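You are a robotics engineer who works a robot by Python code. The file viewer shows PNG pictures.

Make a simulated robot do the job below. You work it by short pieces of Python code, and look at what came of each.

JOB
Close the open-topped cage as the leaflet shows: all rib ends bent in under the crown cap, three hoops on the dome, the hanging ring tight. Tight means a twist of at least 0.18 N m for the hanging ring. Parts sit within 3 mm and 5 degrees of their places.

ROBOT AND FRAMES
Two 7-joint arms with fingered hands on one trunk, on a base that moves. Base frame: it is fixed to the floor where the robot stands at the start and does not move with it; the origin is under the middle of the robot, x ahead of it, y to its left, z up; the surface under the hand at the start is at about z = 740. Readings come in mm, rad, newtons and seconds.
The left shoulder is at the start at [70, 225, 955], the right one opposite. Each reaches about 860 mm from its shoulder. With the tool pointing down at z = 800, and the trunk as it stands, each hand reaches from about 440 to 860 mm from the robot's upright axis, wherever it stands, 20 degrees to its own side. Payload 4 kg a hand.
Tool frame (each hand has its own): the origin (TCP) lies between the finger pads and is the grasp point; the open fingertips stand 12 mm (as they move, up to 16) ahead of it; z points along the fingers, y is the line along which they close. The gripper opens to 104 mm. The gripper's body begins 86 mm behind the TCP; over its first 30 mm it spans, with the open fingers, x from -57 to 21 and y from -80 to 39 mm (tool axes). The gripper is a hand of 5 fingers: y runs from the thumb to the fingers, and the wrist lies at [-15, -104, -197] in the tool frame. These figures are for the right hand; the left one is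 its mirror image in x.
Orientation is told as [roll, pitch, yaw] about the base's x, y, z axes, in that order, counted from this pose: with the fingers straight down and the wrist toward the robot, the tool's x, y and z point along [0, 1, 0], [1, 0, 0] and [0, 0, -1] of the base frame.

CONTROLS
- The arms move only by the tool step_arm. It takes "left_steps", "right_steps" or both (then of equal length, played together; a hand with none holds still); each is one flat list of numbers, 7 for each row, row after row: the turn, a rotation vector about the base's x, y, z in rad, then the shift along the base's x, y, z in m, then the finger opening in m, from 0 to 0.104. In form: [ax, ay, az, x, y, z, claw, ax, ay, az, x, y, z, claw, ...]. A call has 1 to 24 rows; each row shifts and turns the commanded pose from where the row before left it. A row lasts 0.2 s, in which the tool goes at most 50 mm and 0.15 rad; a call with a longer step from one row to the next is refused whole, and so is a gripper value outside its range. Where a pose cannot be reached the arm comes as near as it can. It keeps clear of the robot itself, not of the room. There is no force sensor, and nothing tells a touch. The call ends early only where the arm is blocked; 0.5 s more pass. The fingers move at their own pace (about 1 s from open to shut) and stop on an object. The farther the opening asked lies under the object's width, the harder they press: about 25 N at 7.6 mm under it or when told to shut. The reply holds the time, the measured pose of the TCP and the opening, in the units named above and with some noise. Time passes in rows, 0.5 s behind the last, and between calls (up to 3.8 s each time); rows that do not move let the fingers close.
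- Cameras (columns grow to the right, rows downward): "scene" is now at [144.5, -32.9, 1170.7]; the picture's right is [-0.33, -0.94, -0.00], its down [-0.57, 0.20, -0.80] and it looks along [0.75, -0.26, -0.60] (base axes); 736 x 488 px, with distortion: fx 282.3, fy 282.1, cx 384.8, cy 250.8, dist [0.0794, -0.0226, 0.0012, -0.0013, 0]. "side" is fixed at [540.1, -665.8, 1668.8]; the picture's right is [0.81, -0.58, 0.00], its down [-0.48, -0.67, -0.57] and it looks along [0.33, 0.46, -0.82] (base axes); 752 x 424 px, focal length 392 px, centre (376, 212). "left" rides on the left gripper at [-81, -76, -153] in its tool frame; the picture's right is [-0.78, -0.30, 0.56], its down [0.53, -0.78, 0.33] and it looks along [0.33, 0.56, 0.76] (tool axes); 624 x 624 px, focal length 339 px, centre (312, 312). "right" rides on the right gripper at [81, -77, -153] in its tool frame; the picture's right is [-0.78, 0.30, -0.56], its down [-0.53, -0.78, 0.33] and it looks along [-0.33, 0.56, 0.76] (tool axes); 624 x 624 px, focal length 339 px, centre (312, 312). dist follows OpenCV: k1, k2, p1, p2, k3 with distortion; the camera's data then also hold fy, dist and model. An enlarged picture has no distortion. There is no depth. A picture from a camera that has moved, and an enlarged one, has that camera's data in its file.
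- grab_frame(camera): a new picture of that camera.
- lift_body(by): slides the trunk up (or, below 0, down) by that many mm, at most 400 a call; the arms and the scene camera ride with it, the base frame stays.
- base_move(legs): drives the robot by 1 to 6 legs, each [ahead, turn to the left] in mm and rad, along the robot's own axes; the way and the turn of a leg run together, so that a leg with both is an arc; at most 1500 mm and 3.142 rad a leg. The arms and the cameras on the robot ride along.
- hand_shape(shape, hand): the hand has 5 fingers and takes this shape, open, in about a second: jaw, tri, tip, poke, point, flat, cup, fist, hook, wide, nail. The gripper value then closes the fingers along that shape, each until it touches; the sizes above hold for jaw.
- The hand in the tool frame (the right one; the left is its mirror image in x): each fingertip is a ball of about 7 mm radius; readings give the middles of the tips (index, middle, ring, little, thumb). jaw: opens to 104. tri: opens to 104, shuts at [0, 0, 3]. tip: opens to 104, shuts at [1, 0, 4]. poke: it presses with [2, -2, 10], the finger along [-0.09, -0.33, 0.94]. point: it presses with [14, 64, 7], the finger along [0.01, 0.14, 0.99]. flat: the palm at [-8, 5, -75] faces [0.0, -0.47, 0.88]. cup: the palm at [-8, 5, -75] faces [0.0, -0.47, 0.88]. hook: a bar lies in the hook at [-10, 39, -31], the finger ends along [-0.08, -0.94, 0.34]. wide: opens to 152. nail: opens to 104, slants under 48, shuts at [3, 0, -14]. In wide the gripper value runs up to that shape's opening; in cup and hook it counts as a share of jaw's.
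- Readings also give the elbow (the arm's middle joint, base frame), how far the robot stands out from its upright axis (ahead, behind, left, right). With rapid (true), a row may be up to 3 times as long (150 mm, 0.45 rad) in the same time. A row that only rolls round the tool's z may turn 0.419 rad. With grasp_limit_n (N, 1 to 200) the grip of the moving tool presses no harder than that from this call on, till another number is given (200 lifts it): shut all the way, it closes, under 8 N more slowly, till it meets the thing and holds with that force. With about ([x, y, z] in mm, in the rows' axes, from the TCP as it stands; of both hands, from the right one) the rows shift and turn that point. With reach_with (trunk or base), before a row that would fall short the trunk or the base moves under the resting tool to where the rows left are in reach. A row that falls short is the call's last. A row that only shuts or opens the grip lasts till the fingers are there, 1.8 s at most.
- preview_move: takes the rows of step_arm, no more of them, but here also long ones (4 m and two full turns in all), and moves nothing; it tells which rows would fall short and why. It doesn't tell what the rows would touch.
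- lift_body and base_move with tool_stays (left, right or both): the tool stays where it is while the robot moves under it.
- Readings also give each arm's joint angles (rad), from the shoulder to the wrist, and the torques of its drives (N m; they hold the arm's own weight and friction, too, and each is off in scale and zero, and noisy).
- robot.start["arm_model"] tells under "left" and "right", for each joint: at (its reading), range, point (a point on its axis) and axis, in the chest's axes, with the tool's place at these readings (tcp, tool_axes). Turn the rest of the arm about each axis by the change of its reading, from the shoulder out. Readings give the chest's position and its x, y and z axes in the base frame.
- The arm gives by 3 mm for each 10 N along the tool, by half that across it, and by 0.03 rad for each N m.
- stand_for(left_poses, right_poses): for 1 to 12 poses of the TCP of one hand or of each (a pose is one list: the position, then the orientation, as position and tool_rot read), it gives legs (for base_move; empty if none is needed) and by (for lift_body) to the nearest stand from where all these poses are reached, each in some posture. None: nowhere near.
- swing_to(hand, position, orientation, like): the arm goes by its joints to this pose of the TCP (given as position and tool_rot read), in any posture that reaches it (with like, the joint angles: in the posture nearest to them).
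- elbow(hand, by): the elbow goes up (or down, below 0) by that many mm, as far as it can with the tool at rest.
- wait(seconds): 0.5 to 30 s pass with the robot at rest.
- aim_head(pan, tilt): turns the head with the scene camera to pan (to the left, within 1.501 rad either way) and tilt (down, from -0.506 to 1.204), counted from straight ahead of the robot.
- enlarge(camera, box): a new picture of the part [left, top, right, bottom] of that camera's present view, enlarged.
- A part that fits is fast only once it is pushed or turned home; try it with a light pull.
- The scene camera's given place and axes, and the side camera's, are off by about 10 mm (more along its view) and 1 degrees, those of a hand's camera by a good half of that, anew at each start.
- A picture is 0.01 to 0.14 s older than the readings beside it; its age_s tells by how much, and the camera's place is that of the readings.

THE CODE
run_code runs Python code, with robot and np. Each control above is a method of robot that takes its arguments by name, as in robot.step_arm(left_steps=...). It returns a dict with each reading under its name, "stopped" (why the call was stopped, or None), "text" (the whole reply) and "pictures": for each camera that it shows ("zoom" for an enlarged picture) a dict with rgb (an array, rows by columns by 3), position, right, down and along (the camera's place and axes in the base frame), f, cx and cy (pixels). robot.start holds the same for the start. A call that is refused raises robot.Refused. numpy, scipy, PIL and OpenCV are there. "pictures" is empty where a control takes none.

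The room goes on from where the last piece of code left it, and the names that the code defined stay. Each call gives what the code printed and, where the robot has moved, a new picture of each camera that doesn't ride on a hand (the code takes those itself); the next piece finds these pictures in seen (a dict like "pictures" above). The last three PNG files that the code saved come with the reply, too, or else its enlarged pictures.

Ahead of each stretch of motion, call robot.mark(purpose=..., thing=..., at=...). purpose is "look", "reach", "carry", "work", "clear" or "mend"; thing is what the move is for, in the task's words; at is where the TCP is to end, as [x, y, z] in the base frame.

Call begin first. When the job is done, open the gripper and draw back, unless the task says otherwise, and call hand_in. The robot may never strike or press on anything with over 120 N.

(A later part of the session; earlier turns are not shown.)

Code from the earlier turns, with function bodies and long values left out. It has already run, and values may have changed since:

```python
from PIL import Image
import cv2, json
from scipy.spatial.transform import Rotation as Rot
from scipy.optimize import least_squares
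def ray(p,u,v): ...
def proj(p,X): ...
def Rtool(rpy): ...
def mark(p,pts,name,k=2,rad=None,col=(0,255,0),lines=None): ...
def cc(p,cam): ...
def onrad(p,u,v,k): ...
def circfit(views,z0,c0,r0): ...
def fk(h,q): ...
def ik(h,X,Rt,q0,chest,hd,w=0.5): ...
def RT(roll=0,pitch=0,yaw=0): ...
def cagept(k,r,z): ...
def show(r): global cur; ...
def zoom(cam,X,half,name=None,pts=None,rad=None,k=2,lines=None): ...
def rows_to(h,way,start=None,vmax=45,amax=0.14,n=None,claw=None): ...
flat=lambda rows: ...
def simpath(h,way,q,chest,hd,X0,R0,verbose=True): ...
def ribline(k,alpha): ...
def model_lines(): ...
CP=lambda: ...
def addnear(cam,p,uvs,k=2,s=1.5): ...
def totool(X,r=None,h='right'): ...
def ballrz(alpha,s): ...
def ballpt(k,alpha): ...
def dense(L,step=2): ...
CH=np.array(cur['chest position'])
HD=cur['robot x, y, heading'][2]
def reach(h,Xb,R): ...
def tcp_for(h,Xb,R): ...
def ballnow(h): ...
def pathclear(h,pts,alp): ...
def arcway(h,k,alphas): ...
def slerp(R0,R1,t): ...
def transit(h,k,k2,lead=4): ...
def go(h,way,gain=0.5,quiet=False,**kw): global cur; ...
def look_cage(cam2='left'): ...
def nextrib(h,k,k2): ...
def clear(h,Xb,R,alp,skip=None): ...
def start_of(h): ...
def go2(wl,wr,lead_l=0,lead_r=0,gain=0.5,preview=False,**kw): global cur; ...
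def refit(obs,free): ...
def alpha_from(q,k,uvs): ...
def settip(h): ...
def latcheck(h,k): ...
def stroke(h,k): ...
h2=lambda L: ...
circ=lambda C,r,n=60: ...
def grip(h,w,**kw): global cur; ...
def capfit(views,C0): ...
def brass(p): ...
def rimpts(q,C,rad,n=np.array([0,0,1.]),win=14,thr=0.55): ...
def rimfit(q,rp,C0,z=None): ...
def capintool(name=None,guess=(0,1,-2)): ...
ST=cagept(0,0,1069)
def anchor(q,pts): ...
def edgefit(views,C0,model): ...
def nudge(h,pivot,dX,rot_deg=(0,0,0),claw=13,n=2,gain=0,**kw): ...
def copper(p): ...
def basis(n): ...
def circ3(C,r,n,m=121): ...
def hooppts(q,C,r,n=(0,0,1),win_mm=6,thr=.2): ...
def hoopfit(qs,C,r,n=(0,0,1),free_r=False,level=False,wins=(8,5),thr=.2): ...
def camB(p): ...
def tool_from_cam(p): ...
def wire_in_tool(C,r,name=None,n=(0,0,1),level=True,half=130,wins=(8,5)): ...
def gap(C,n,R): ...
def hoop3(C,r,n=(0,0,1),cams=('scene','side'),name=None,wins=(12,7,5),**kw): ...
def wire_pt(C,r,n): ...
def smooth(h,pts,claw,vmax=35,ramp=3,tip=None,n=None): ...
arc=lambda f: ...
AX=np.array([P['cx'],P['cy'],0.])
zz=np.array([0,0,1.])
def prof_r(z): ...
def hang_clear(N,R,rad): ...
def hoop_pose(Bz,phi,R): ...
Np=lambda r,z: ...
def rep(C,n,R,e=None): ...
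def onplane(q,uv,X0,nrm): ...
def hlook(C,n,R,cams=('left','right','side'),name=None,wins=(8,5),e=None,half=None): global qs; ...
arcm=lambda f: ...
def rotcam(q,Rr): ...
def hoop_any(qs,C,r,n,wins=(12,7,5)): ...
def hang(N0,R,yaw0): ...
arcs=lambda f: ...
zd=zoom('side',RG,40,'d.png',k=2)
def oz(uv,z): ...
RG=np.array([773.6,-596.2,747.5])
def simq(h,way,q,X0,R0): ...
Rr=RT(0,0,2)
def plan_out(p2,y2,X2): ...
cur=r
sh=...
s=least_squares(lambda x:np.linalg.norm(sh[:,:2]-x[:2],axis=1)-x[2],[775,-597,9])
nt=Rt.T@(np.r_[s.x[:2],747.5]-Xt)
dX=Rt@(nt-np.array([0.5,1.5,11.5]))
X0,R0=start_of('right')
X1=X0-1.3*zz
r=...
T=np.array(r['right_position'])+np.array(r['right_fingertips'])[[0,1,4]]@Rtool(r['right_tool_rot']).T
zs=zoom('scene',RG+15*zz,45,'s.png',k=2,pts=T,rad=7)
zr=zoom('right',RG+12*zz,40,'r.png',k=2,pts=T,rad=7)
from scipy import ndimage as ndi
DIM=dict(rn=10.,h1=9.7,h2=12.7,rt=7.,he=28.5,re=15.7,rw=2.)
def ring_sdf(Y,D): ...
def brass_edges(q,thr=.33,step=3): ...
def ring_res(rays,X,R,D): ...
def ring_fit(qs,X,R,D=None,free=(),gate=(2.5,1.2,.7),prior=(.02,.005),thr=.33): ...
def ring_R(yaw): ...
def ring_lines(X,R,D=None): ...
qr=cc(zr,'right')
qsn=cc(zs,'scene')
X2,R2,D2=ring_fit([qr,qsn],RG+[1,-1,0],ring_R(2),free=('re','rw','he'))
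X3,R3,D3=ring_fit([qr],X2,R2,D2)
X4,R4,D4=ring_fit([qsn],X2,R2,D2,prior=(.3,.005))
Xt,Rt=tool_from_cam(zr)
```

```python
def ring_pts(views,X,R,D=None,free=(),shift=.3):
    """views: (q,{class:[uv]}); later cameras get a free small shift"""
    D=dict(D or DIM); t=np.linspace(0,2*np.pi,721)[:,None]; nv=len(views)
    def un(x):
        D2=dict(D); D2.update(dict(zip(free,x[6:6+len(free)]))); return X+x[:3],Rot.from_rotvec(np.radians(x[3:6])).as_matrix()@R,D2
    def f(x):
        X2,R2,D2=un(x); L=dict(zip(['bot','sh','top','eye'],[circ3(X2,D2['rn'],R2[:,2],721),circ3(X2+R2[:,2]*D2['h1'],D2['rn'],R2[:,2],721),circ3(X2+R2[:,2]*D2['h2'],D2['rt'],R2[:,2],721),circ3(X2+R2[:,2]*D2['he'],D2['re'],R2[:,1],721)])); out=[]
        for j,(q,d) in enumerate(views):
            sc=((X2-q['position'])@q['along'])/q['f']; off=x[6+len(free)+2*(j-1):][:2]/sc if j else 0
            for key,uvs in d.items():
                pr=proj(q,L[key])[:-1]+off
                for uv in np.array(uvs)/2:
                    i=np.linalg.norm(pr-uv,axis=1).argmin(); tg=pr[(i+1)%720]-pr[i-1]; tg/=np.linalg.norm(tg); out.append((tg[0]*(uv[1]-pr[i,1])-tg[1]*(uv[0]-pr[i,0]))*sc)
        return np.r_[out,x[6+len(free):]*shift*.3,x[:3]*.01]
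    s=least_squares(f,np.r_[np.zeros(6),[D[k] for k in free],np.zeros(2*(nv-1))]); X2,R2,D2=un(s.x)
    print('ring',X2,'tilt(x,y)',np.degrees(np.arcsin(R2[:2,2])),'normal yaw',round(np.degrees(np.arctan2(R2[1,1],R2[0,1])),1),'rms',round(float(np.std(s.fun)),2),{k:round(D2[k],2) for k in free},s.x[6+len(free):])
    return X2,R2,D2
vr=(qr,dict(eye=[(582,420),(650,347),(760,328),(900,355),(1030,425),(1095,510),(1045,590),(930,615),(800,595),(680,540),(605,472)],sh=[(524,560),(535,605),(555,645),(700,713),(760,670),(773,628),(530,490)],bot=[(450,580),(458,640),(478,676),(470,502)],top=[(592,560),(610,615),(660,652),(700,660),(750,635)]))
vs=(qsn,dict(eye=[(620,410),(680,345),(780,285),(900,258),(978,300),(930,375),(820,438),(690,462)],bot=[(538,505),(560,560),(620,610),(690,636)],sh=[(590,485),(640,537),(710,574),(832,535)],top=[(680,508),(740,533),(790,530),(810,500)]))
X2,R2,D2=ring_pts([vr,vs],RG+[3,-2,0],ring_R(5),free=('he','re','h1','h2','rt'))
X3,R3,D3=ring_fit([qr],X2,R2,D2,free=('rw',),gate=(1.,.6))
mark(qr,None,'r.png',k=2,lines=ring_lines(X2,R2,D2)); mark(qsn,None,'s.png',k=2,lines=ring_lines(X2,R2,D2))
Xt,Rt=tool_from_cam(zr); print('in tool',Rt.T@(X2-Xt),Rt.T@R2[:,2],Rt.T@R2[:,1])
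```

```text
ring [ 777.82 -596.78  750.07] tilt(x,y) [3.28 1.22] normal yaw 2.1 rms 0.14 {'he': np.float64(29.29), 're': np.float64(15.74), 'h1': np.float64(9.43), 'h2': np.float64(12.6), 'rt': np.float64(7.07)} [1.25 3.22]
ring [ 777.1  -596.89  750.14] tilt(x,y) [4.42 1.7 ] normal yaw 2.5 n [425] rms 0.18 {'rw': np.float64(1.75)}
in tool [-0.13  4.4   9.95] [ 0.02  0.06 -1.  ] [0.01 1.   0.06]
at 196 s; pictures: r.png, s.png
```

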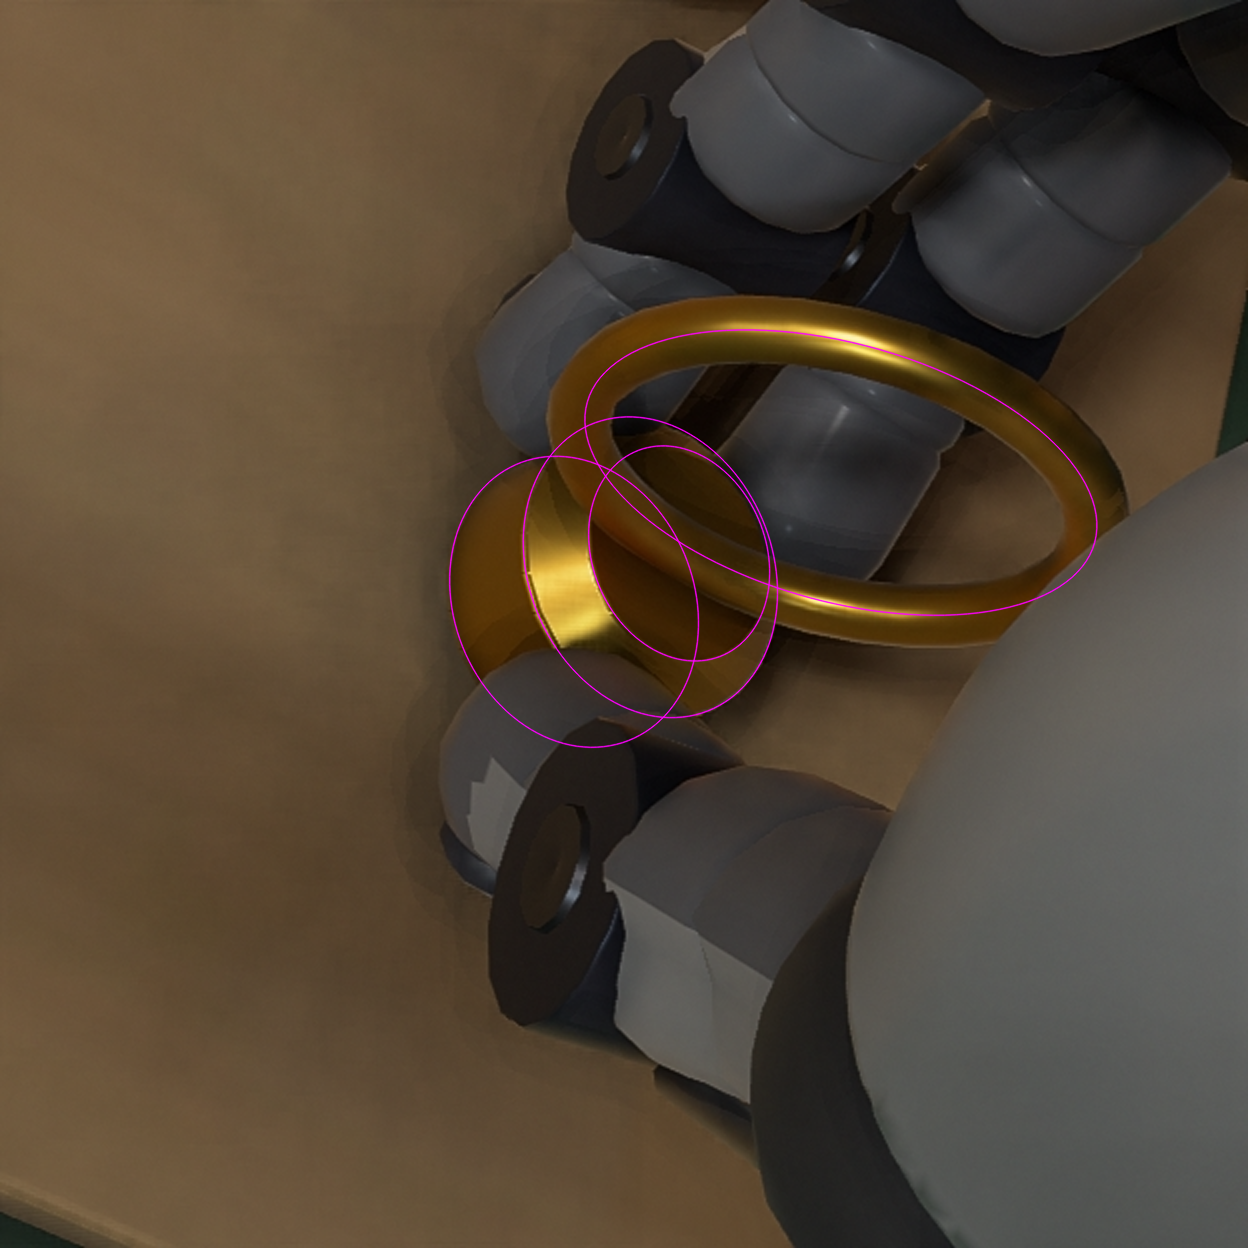

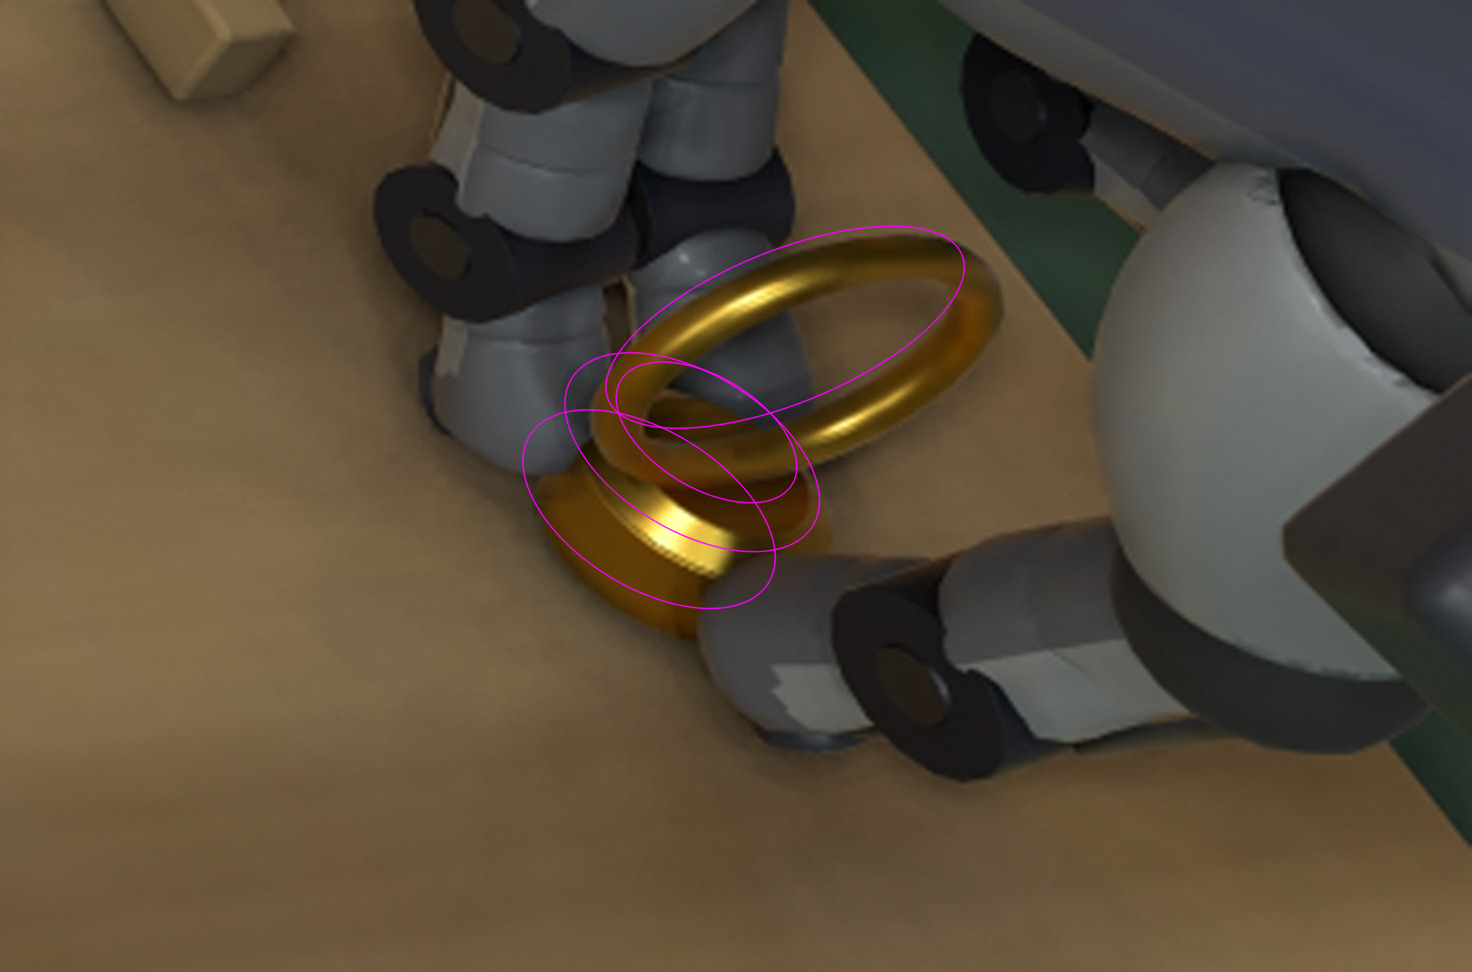

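```python
DIM.update(D3); print(DIM)
RINT=(Rt.T@(X3-Xt),Rt.T@R3); print(RINT[0])
def ring_in_hand(name=None,gate=(1.5,.9,.6)):
    global RINT
    z=zoom('right',np.array(cur['right_position'])+Rtool(cur['right_tool_rot'])@[0,0,-5],40); Xt,Rt=tool_from_cam(z); q=cc(z,'right')
    X,R,_=ring_fit([q],Xt+Rt@RINT[0],Rt@RINT[1],gate=gate); RINT=(Rt.T@(X-Xt),Rt.T@R)
    print('  in tool',RINT[0],'tilt',np.degrees(np.arcsin(RINT[1][:2,2])),'eye normal',RINT[1][:,1])
    if name: mark(q,None,name,k=1,lines=ring_lines(X,R))
    return X,R
X0,R0=start_of('right')
robot.mark(purpose='carry',thing='hanging ring',at=[float(a) for a in AX+1085*zz])
r=go('right',[(X0+3*zz,R0,12,5),(X0+8*zz,R0,12,6),(X0+14*zz,R0,12,7)],gain=.3); print(r['right_fingertips'],r['right_joint torques'])
ring_in_hand('r.png'); zs=zoom('scene',RG+25*zz,45,'s.png',k=1)
```

```text
{'rn': 10.0, 'h1': np.float64(9.426769667524843), 'h2': np.float64(12.595559984530292), 'rt': np.float64(7.073314903110807), 'he': np.float64(29.293408012232483), 're': np.float64(15.739297954468432), 'rw': np.float64(1.7469063987013926)}
[-0.22  3.68  9.88]
right t 197.2 stop None rows 3 at [ 770.3 -596.9  772.3] [ 0.  -0.1  1.7] err [-2.35 -0.16  0.37] [-0.02 -0.02 -0.15] w 17.7 elb [ 478. -478. 1173.]
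[[8.3, 14.6, 2.9], [-10.9, 14.2, 1.4], [-25.1, -3.9, -66.0], [-36.9, -6.6, -69.6], [0.8, -11.9, 0.9]] [5.05, 18.76, 5.62, -0.86, 0.16, -0.33, 0.06]
ring [ 774.9  -598.05  762.17] tilt(x,y) [4.84 1.82] normal yaw 2.3 n [381] rms 0.16 {}
  in tool [-0.56  3.9  10.57] tilt [1.71 4.94] eye normal [0.01 1.   0.09]
at 197 s; pictures: scene, side, r.png, s.png
```

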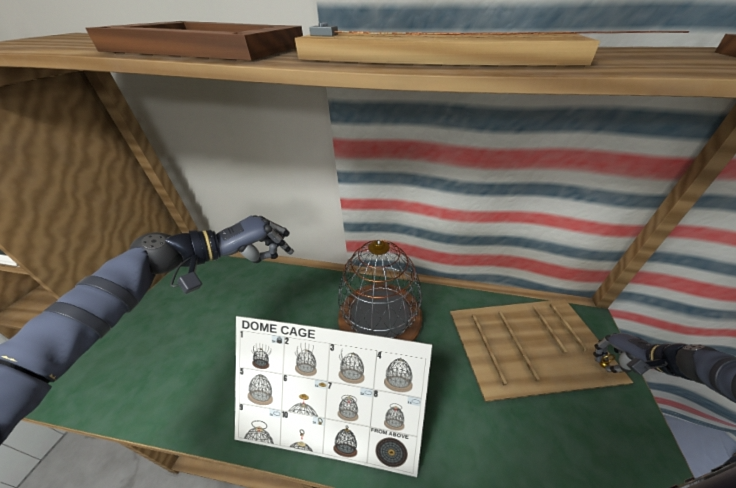

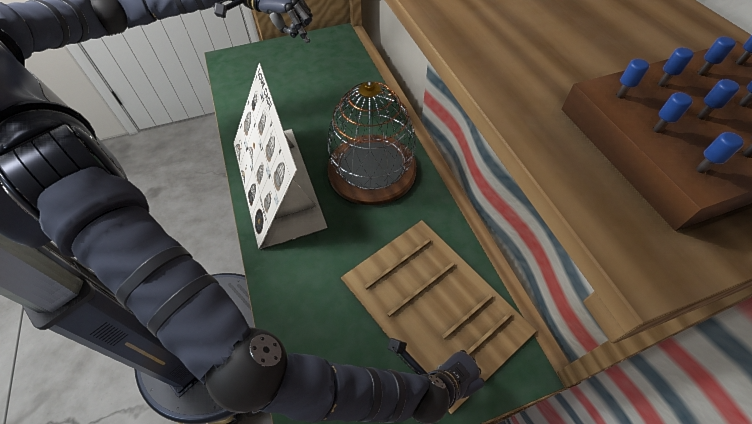

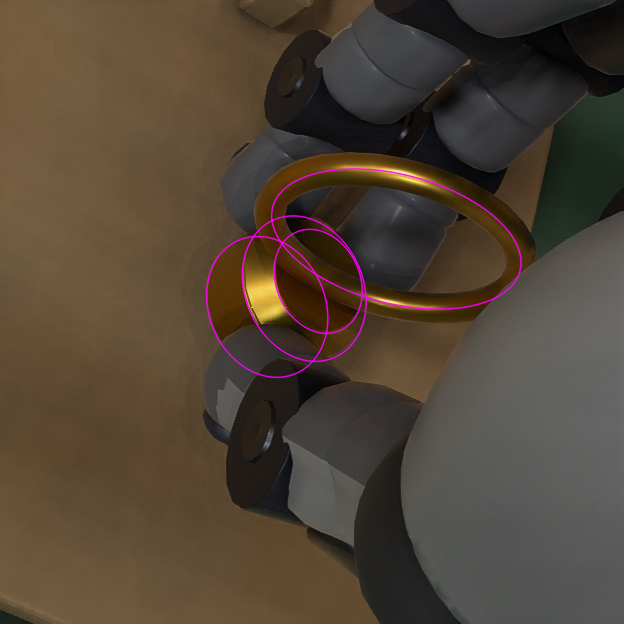

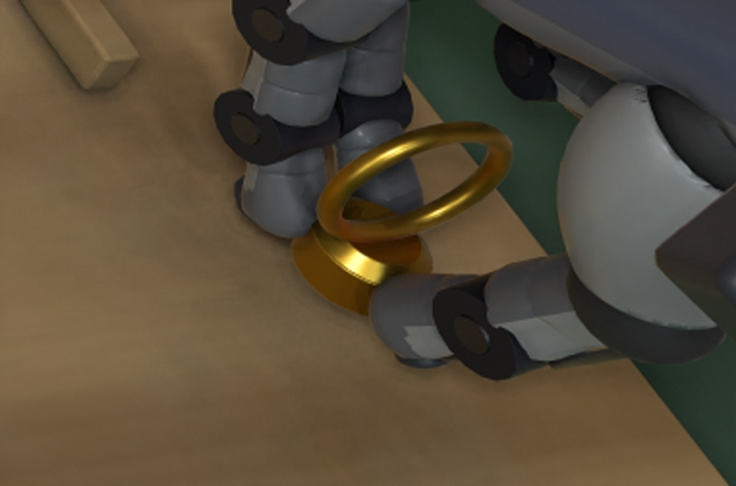

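```python
def hand_for(yaw,RI=None):
    RI=RINT[1] if RI is None else RI
    a=RI[:,2]; ax=np.cross(a,-zz); Rc=Rot.from_rotvec(ax/np.linalg.norm(ax)*np.arccos(-a[2])).as_matrix()   # turns ring axis onto -z tool
    return RT(0,0,yaw)@Rc
print(hand_for(28)@RINT[1][:,2])
NB=RINT[0]-[0,2.,0]
q0=np.array(cur['right_joint angles']); X0,R0=start_of('right')
def plan_back(p2,y2,X2,p3,y3,yend=30):
    return smooth('right',[(X0+R0@NB+[0,0,30],RT(0,-6,3)),(X2,RT(0,p2,y2)),([855,-320,980],RT(0,p3,y3)),([925,-130,1095],RT(0,-20,y3/2+13)),([968,-28,1102],RT(0,-8,yend-2)),(AX+1092*zz,hand_for(yend))],12,vmax=42,ramp=3,tip=NB)
for a in [(-25,8,[790,-555,840],-30,10),(-25,14,[790,-555,840],-30,18),(-30,8,[800,-555,830],-35,12),(-28,16,[800,-540,830],-32,22),(-20,20,[800,-540,830],-28,25)]:
    way=plan_back(*a); print(a,len(way),*simq('right',way,q0,X0,R0))
```

```text
[-0. -0.  1.]
(-25, 8, [790, -555, 840], -30, 10) 22 [-1.12  2.55  0.86  1.51  1.54 -0.52  0.7 ] 0.0 1467 1400 0.02 0.35
(-25, 14, [790, -555, 840], -30, 18) 22 [-1.12  2.55  0.86  1.51  1.54 -0.52  0.7 ] 0.0 1455 1400 0.02 0.31
(-30, 8, [800, -555, 830], -35, 12) 22 [ 1.06  0.54 -0.74  1.51  0.84 -1.33  0.32] 0.0 1221 1160 0.36 0.3
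(-28, 16, [800, -540, 830], -32, 22) 22 [-1.12  2.55  0.86  1.51  1.54 -0.52  0.7 ] 0.0 1452 1400 0.02 0.3
(-20, 20, [800, -540, 830], -28, 25) 22 [-1.13  2.54  0.88  1.51  1.53 -0.53  0.7 ] 0.1 1400 1397 0.02 0.38
at 197 s; pictures: none, as the robot has not moved
```

```python
def plan_back(p1,p2,y2,X2,p3,y3,yend=30):
    return smooth('right',[(X0+R0@NB+[4,6,24],RT(0,p1,2)),(X2,RT(0,p2,y2)),([860,-330,960],RT(0,p3,y3)),([925,-130,1092],RT(0,-22,y3/2+13)),([968,-28,1102],RT(0,-9,yend-2)),(AX+1092*zz,hand_for(yend))],12,vmax=42,ramp=3,tip=NB)
for p1 in (-8,-14):
  for a in [(-28,2,[805,-545,825],-32,8),(-32,2,[805,-545,825],-35,8),(-32,8,[805,-545,825],-35,12),(-32,-4,[805,-545,825],-35,5),(-36,4,[805,-545,825],-36,10),(-32,4,[825,-520,825],-35,10)]:
    way=plan_back(p1,*a); print(p1,a,len(way),*simq('right',way,q0,X0,R0))
```

```text
-8 (-28, 2, [805, -545, 825], -32, 8) 22 [ 1.06  0.54 -0.74  1.51  0.85 -1.33  0.32] 0.0 1210 1160 0.37 0.34
-8 (-32, 2, [805, -545, 825], -35, 8) 22 [ 1.05  0.54 -0.73  1.51  0.84 -1.33  0.31] 0.0 1190 1158 0.36 0.33
-8 (-32, 8, [805, -545, 825], -35, 12) 23 [ 1.06  0.55 -0.75  1.51  0.85 -1.32  0.32] 0.0 1209 1161 0.38 0.3
-8 (-32, -4, [805, -545, 825], -35, 5) 23 [ 1.04  0.53 -0.71  1.51  0.83 -1.34  0.3 ] 0.0 1180 1156 0.35 0.33
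-8 (-36, 4, [805, -545, 825], -36, 10) 23 [ 1.05  0.54 -0.73  1.51  0.84 -1.33  0.31] 0.0 1193 1159 0.37 0.32
-8 (-32, 4, [825, -520, 825], -35, 10) 22 [ 1.06  0.54 -0.74  1.51  0.85 -1.33  0.32] 0.0 1205 1160 0.37 0.31
-14 (-28, 2, [805, -545, 825], -32, 8) 22 [ 1.06  0.54 -0.74  1.51  0.84 -1.33  0.32] 0.0 1207 1160 0.37 0.29
-14 (-32, 2, [805, -545, 825], -35, 8) 22 [ 1.05  0.54 -0.73  1.51  0.84 -1.33  0.31] 0.0 1188 1158 0.36 0.29
-14 (-32, 8, [805, -545, 825], -35, 12) 23 [ 1.06  0.55 -0.75  1.51  0.85 -1.32  0.32] 0.0 1208 1161 0.38 0.27
-14 (-32, -4, [805, -545, 825], -35, 5) 23 [ 1.04  0.53 -0.71  1.51  0.83 -1.34  0.3 ] 0.0 1173 1155 0.35 0.28
-14 (-36, 4, [805, -545, 825], -36, 10) 23 [ 1.05  0.54 -0.73  1.51  0.84 -1.33  0.31] 0.0 1191 1158 0.37 0.28
-14 (-32, 4, [825, -520, 825], -35, 10) 22 [ 1.06  0.54 -0.74  1.51  0.84 -1.33  0.32] 0.0 1203 1160 0.37 0.28
at 197 s; pictures: none, as the robot has not moved
```

```python
way=plan_back(-10,-30,0,[805,-545,825],-33,7); print(len(rows_to('right',way,start=start_of('right'))))
robot.mark(purpose='carry',thing='hanging ring',at=[float(a) for a in way[-1][0]])
r=go('right',way); print(r['right_fingertips'],r['right_joint angles'],r['right_joint torques'])
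X,R=ring_in_hand()
zl=zoom('left',AX+1092*zz,45,'l.png',k=2,pts=[ST],lines=ring_lines(X,R)); zs=zoom('scene',AX+1092*zz,45,'s.png',k=2,pts=[ST],lines=ring_lines(X,R)); zr=zoom('right',AX+1092*zz,45,'r.png',k=2,pts=[ST],lines=ring_lines(X,R))
```

```text
23
right t 202.3 stop None rows 23 at [ 976.7   -2.8 1102. ] [ 1.8 -4.9 30.4] err [-1.47  1.02 -0.38] [0.05 0.04 0.45] w 17.7 elb [ 686. -279. 1155.]
[[8.3, 14.5, 3.4], [-8.9, 13.4, 3.0], [-25.1, -3.9, -66.0], [-36.9, -6.6, -69.6], [0.8, -11.9, 0.9]] [1.044, 0.532, -0.716, 1.518, 0.836, -1.34, 0.302] [18.4, 2.96, 7.32, 4.72, -0.51, 0.75, 0.07]
ring [ 979.97   -0.15 1090.73] tilt(x,y) [ 1.2  -0.63] normal yaw 31.2 n [400] rms 0.17 {}
  in tool [-0.69  3.56 11.24] tilt [0.7  5.57] eye normal [0.01 1.   0.1 ]
at 202 s; pictures: scene, side, l.png, s.png, r.png
```

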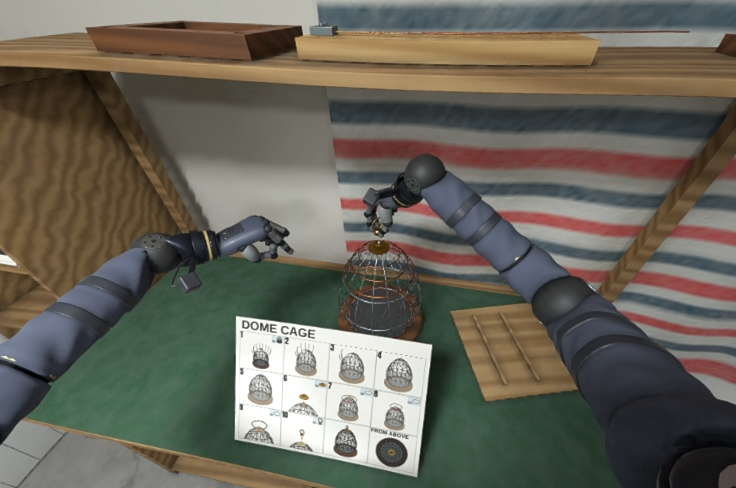

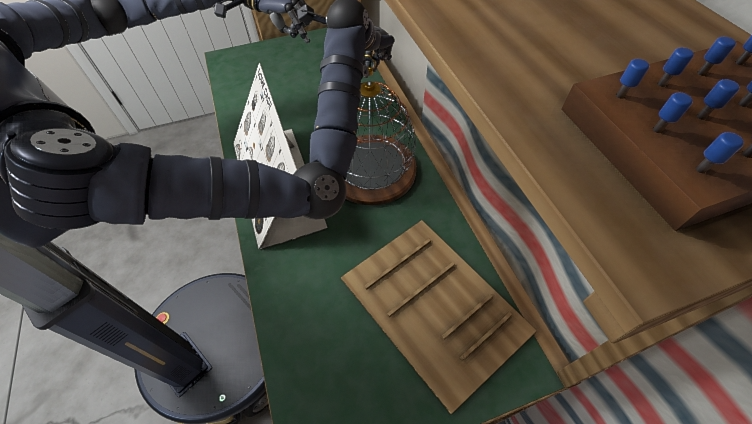

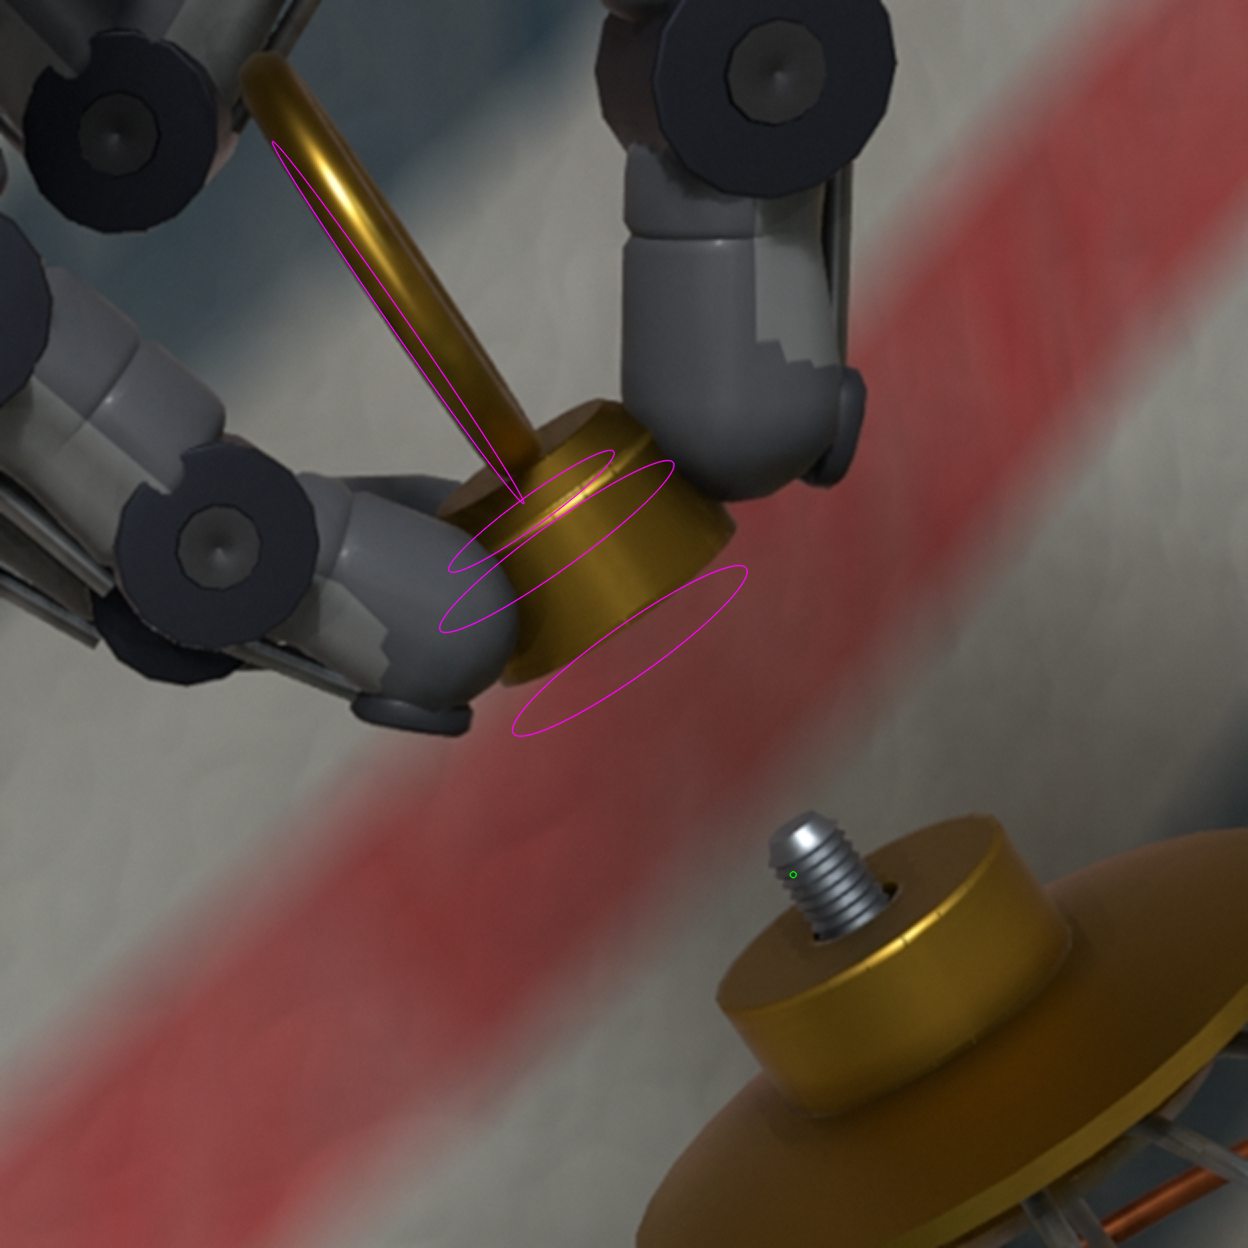

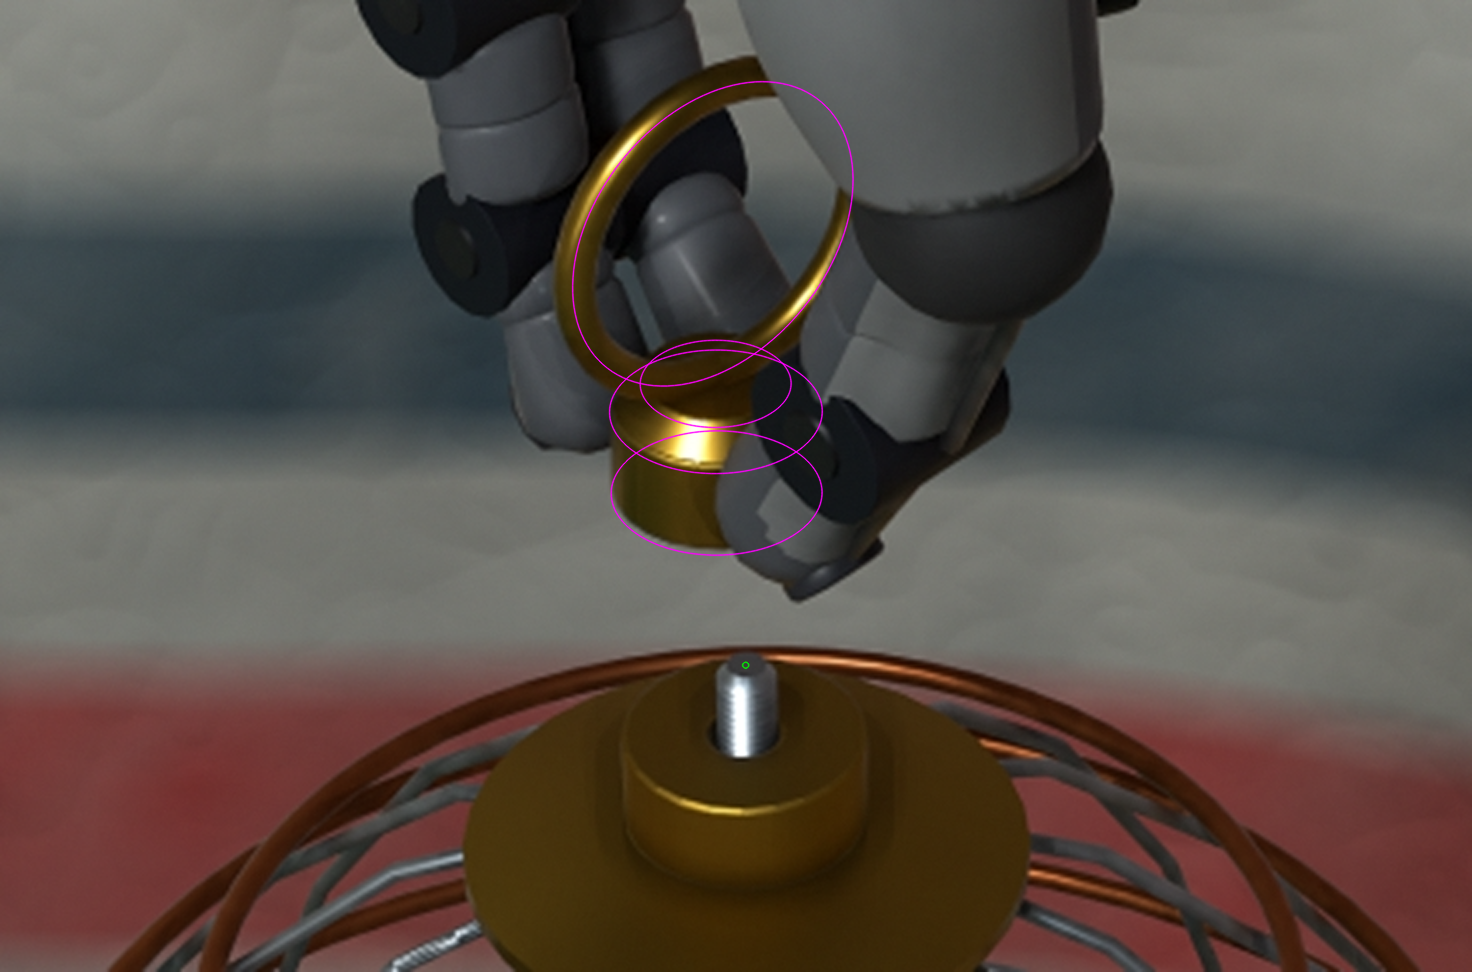

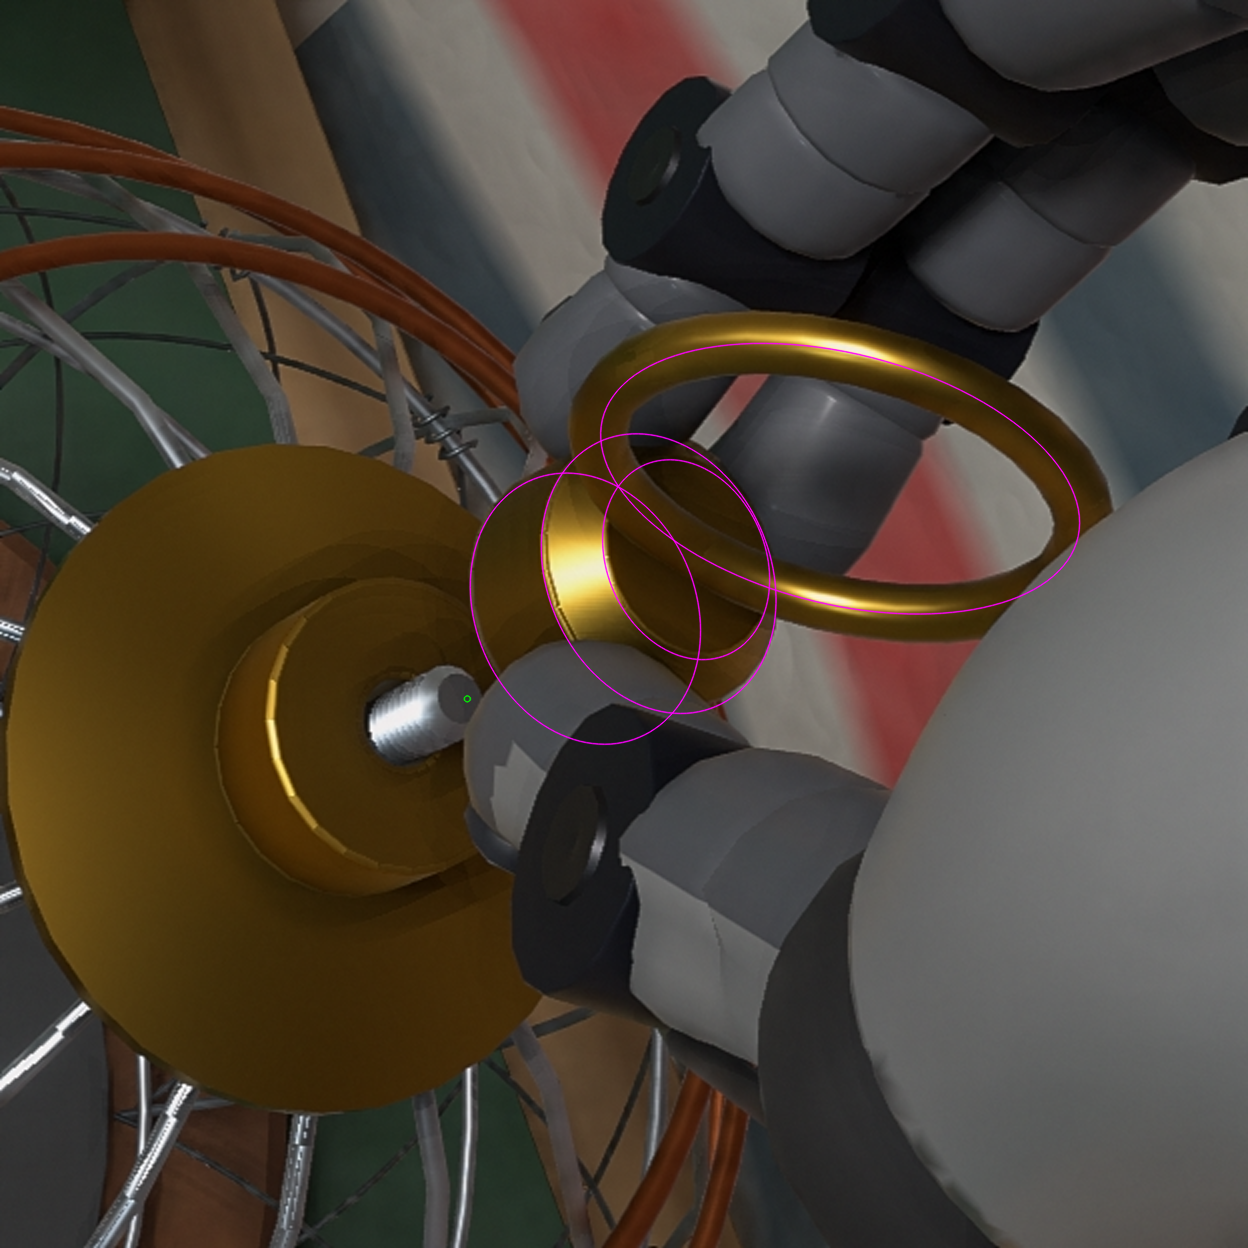

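```python
qL,_,_=anchor(cc(zl,'left'),[(ST,np.array([797,823])/2)]); qS,_,_=anchor(cc(zs,'scene'),[(ST,np.array([745,664])/2)]); qR,_,_=anchor(cc(zr,'right'),[(ST,np.array([457,697])/2)])
vl=(qL,dict(bot=[(502,682),(560,661),(640,612),(700,567),(737,527)],sh=[(575,497),(610,470),(655,435)],top=[(440,512),(470,478),(545,428),(600,400)],eye=[(265,80),(345,215),(420,340),(505,452)]))
vs=(qS,dict(eye=[(575,280),(600,190),(670,112),(750,76),(833,250),(790,315),(615,372)],bot=[(612,490),(640,528),(690,546),(725,547)],sh=[(610,405),(640,450),(700,465)],top=[(660,405),(700,418),(745,415)]))
Xn,Rn,_=ring_pts([vl,vs],X,R,shift=30)
mark(qL,[ST],'l.png',k=1,lines=ring_lines(Xn,Rn)+[circ(ST-8*zz,12),np.array([ST-25*zz,ST+70*zz])]); mark(qS,[ST],'s.png',k=1,lines=ring_lines(Xn,Rn)+[circ(ST-8*zz,12),np.array([ST-25*zz,ST+70*zz])]); mark(qR,[ST],'r.png',k=1,lines=ring_lines(Xn,Rn)+[circ(ST-8*zz,12)])
X5,R5,_=ring_fit([qR],X,R,gate=(1.5,.9,.6))
print(Xn-ST,X5-ST)
rd=[robot.grab_frame(camera='side') for i in range(3)]; print([ (x.get('right_position'),x.get('right_joint torques')) for x in rd], list(rd[0].keys()))
```

```text
ring [ 980.97    0.06 1091.15] tilt(x,y) [ 0.5  -1.38] normal yaw 30.1 rms 0.24 {} [0.01 0.02]
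ring [ 980.43   -0.58 1091.01] tilt(x,y) [ 1.07 -0.65] normal yaw 31.1 n [381] rms 0.17 {}
[ 0.24  2.7  22.15] [-0.29  2.05 22.01]
[(None, None), (None, None), (None, None)] ['stopped', 'text', 'taken', 'pictures']
at 202 s; pictures: l.png, s.png, r.png
```

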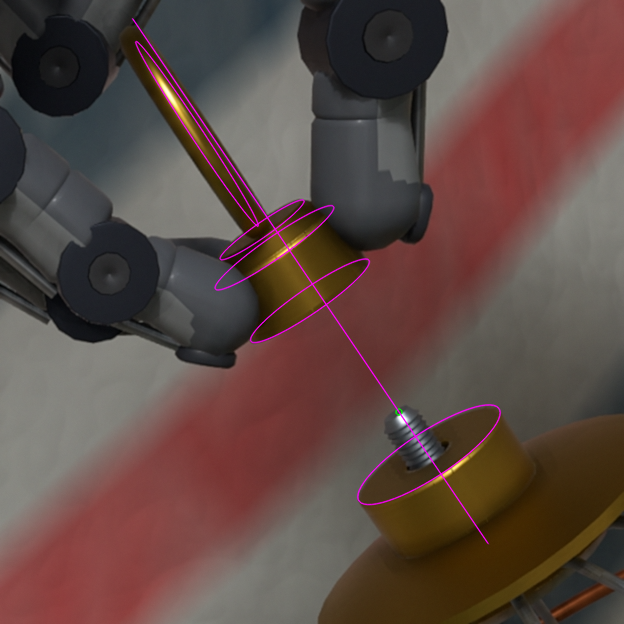

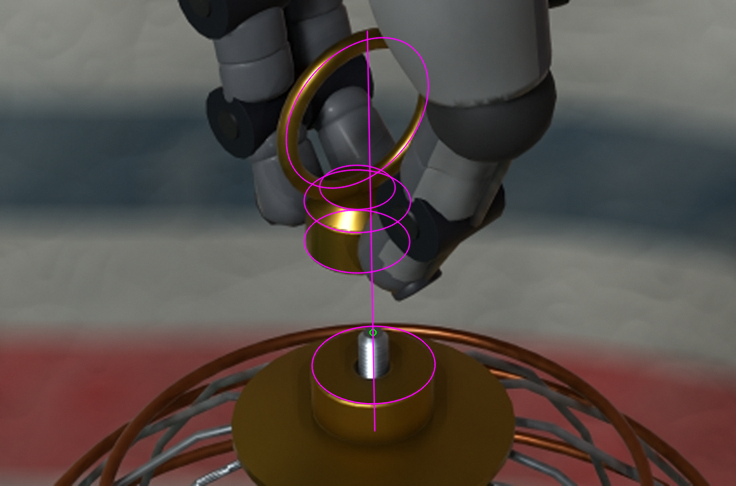

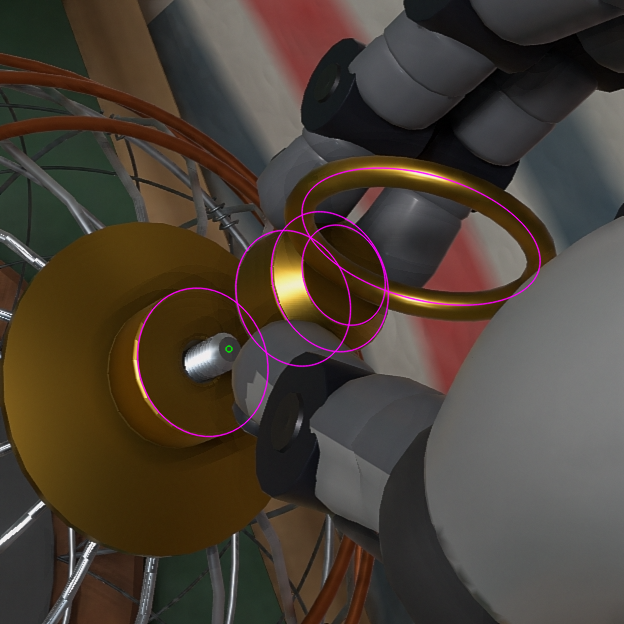

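```python
NB=np.array([0,3.2,11.2])
X0,R0=start_of('right')
dR=Rot.from_rotvec(np.cross(Rn[:,2]*.6+R5[:,2]*.4,zz)).as_matrix()
Rup=dR@R0                      # hand pose at present yaw with ring upright
Rz=lambda d:Rot.from_euler('z',d,degrees=True).as_matrix()
RU0=Rz(-30.2)@Rup; Hy=lambda y:Rz(y)@RU0
Ncmd=X0+R0@NB-(Xn-ST)*[1,1,0]; Ncmd[2]=X0[2]+(R0@NB)[2]-22.1     # commanded nut point when nut bottom is on the stud top
print(Ncmd,ST)
way=smooth('right',[(Ncmd+12*zz,Hy(70)),(Ncmd+3.5*zz,Hy(106))],12,vmax=30,ramp=2,tip=NB)
way2=[(Ncmd-Hy(y)@NB,Hy(y),12,50) for y in np.linspace(106,-74,7)[1:]]
print(len(way),robot.preview_move(right_steps=flat(rows_to('right',way+way2,start=(X0,R0),n=1)))['text'][:200])
simpath('right',[way[-1]]+way2,np.array(cur['right_joint angles']),CH,HD,X0,R0)
robot.mark(purpose='carry',thing='hanging ring',at=[float(a) for a in way[-1][0]])
r=go('right',way,gain=0); print(r['right_fingertips'],r['right_joint angles'],r['right_joint torques'])
def look3(lines=None,half=38,c=None):
    global zl,zs,zr
    c=AX+1080*zz if c is None else c
    zl=zoom('left',c,half,'l.png',k=2,lines=lines); zs=zoom('scene',c,half,'s.png',k=2,lines=lines); zr=zoom('right',c,half,'r.png',k=2,lines=lines)
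X,R=ring_in_hand(); look3()
```

```text
[ 980.61   -3.63 1069.21] [ 980.73   -2.64 1069.  ]
12 every row is in reach
right fingertips at the last pose, as now bent (base frame): [[991.0, -13.0, 1078.0], [976.0, -16.0, 1078.0], [952.0, 2.0, 1145.0], [940.0, 1.0, 1149.0], [977.0, 11.0, 1078.0]]
[ 982.   -8. 1084.] 0.0 [ 1.38  0.24 -0.7   0.42  1.47 -1.7  -1.51] elb [ 727. -179. 1244.] wr [1031. -120. 1271.]
[ 980.   -8. 1080.] 0.0 [ 1.11  0.45 -0.63  1.08  1.35 -1.42 -0.78] elb [ 699. -254. 1170.] wr [ 966. -129. 1267.]
[ 978.   -7. 1080.] 0.0 [ 0.99  0.52 -0.64  1.42  0.99 -1.29 -0.09] elb [ 679. -278. 1143.] wr [ 905. -105. 1267.]
[ 977.   -5. 1080.] 0.0 [ 0.96  0.46 -0.68  1.57  0.55 -1.44  0.54] elb [ 677. -260. 1129.] wr [ 865.  -54. 1267.]
[ 977.   -3. 1080.] 0.0 [ 1.    0.31 -0.73  1.51  0.21 -1.72  0.99] elb [ 687. -212. 1129.] wr [ 855.   11. 1267.]
[ 978.   -1. 1080.] 0.0 [ 1.08  0.13 -0.75  1.26 -0.   -1.97  1.36] elb [ 697. -150. 1147.] wr [ 879.   72. 1267.]
[ 979.    0. 1080.] 0.0 [ 1.13 -0.28 -0.13  0.8  -0.8  -1.99  1.47] elb [ 671.  -30. 1172.] wr [ 930.  112. 1267.]
right t 205.2 stop None rows 12 at [ 982.6   -9.  1083.3] [  0.5  -4.8 106.1] err [ 0.76 -1.39 -0.29] [-0.22  0.02  0.06] w 17.7 elb [ 726. -180. 1245.]
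[[8.3, 14.5, 3.4], [-8.9, 13.4, 3.0], [-25.1, -3.9, -66.0], [-36.9, -6.6, -69.6], [0.8, -11.9, 0.9]] [1.391, 0.236, -0.712, 0.415, 1.487, -1.703, -1.51] [21.83, 1.49, 3.29, 5.47, 0.55, -0.09, 0.08]
ring [ 980.61   -2.71 1074.72] tilt(x,y) [-0.38 -0.46] normal yaw 106.9 n [415] rms 0.23 {}
  in tool [0.11 2.9  9.13] tilt [1.06 4.49] eye normal [0.01 1.   0.08]
at 205 s; pictures: scene, side, l.png, s.png, r.png
```

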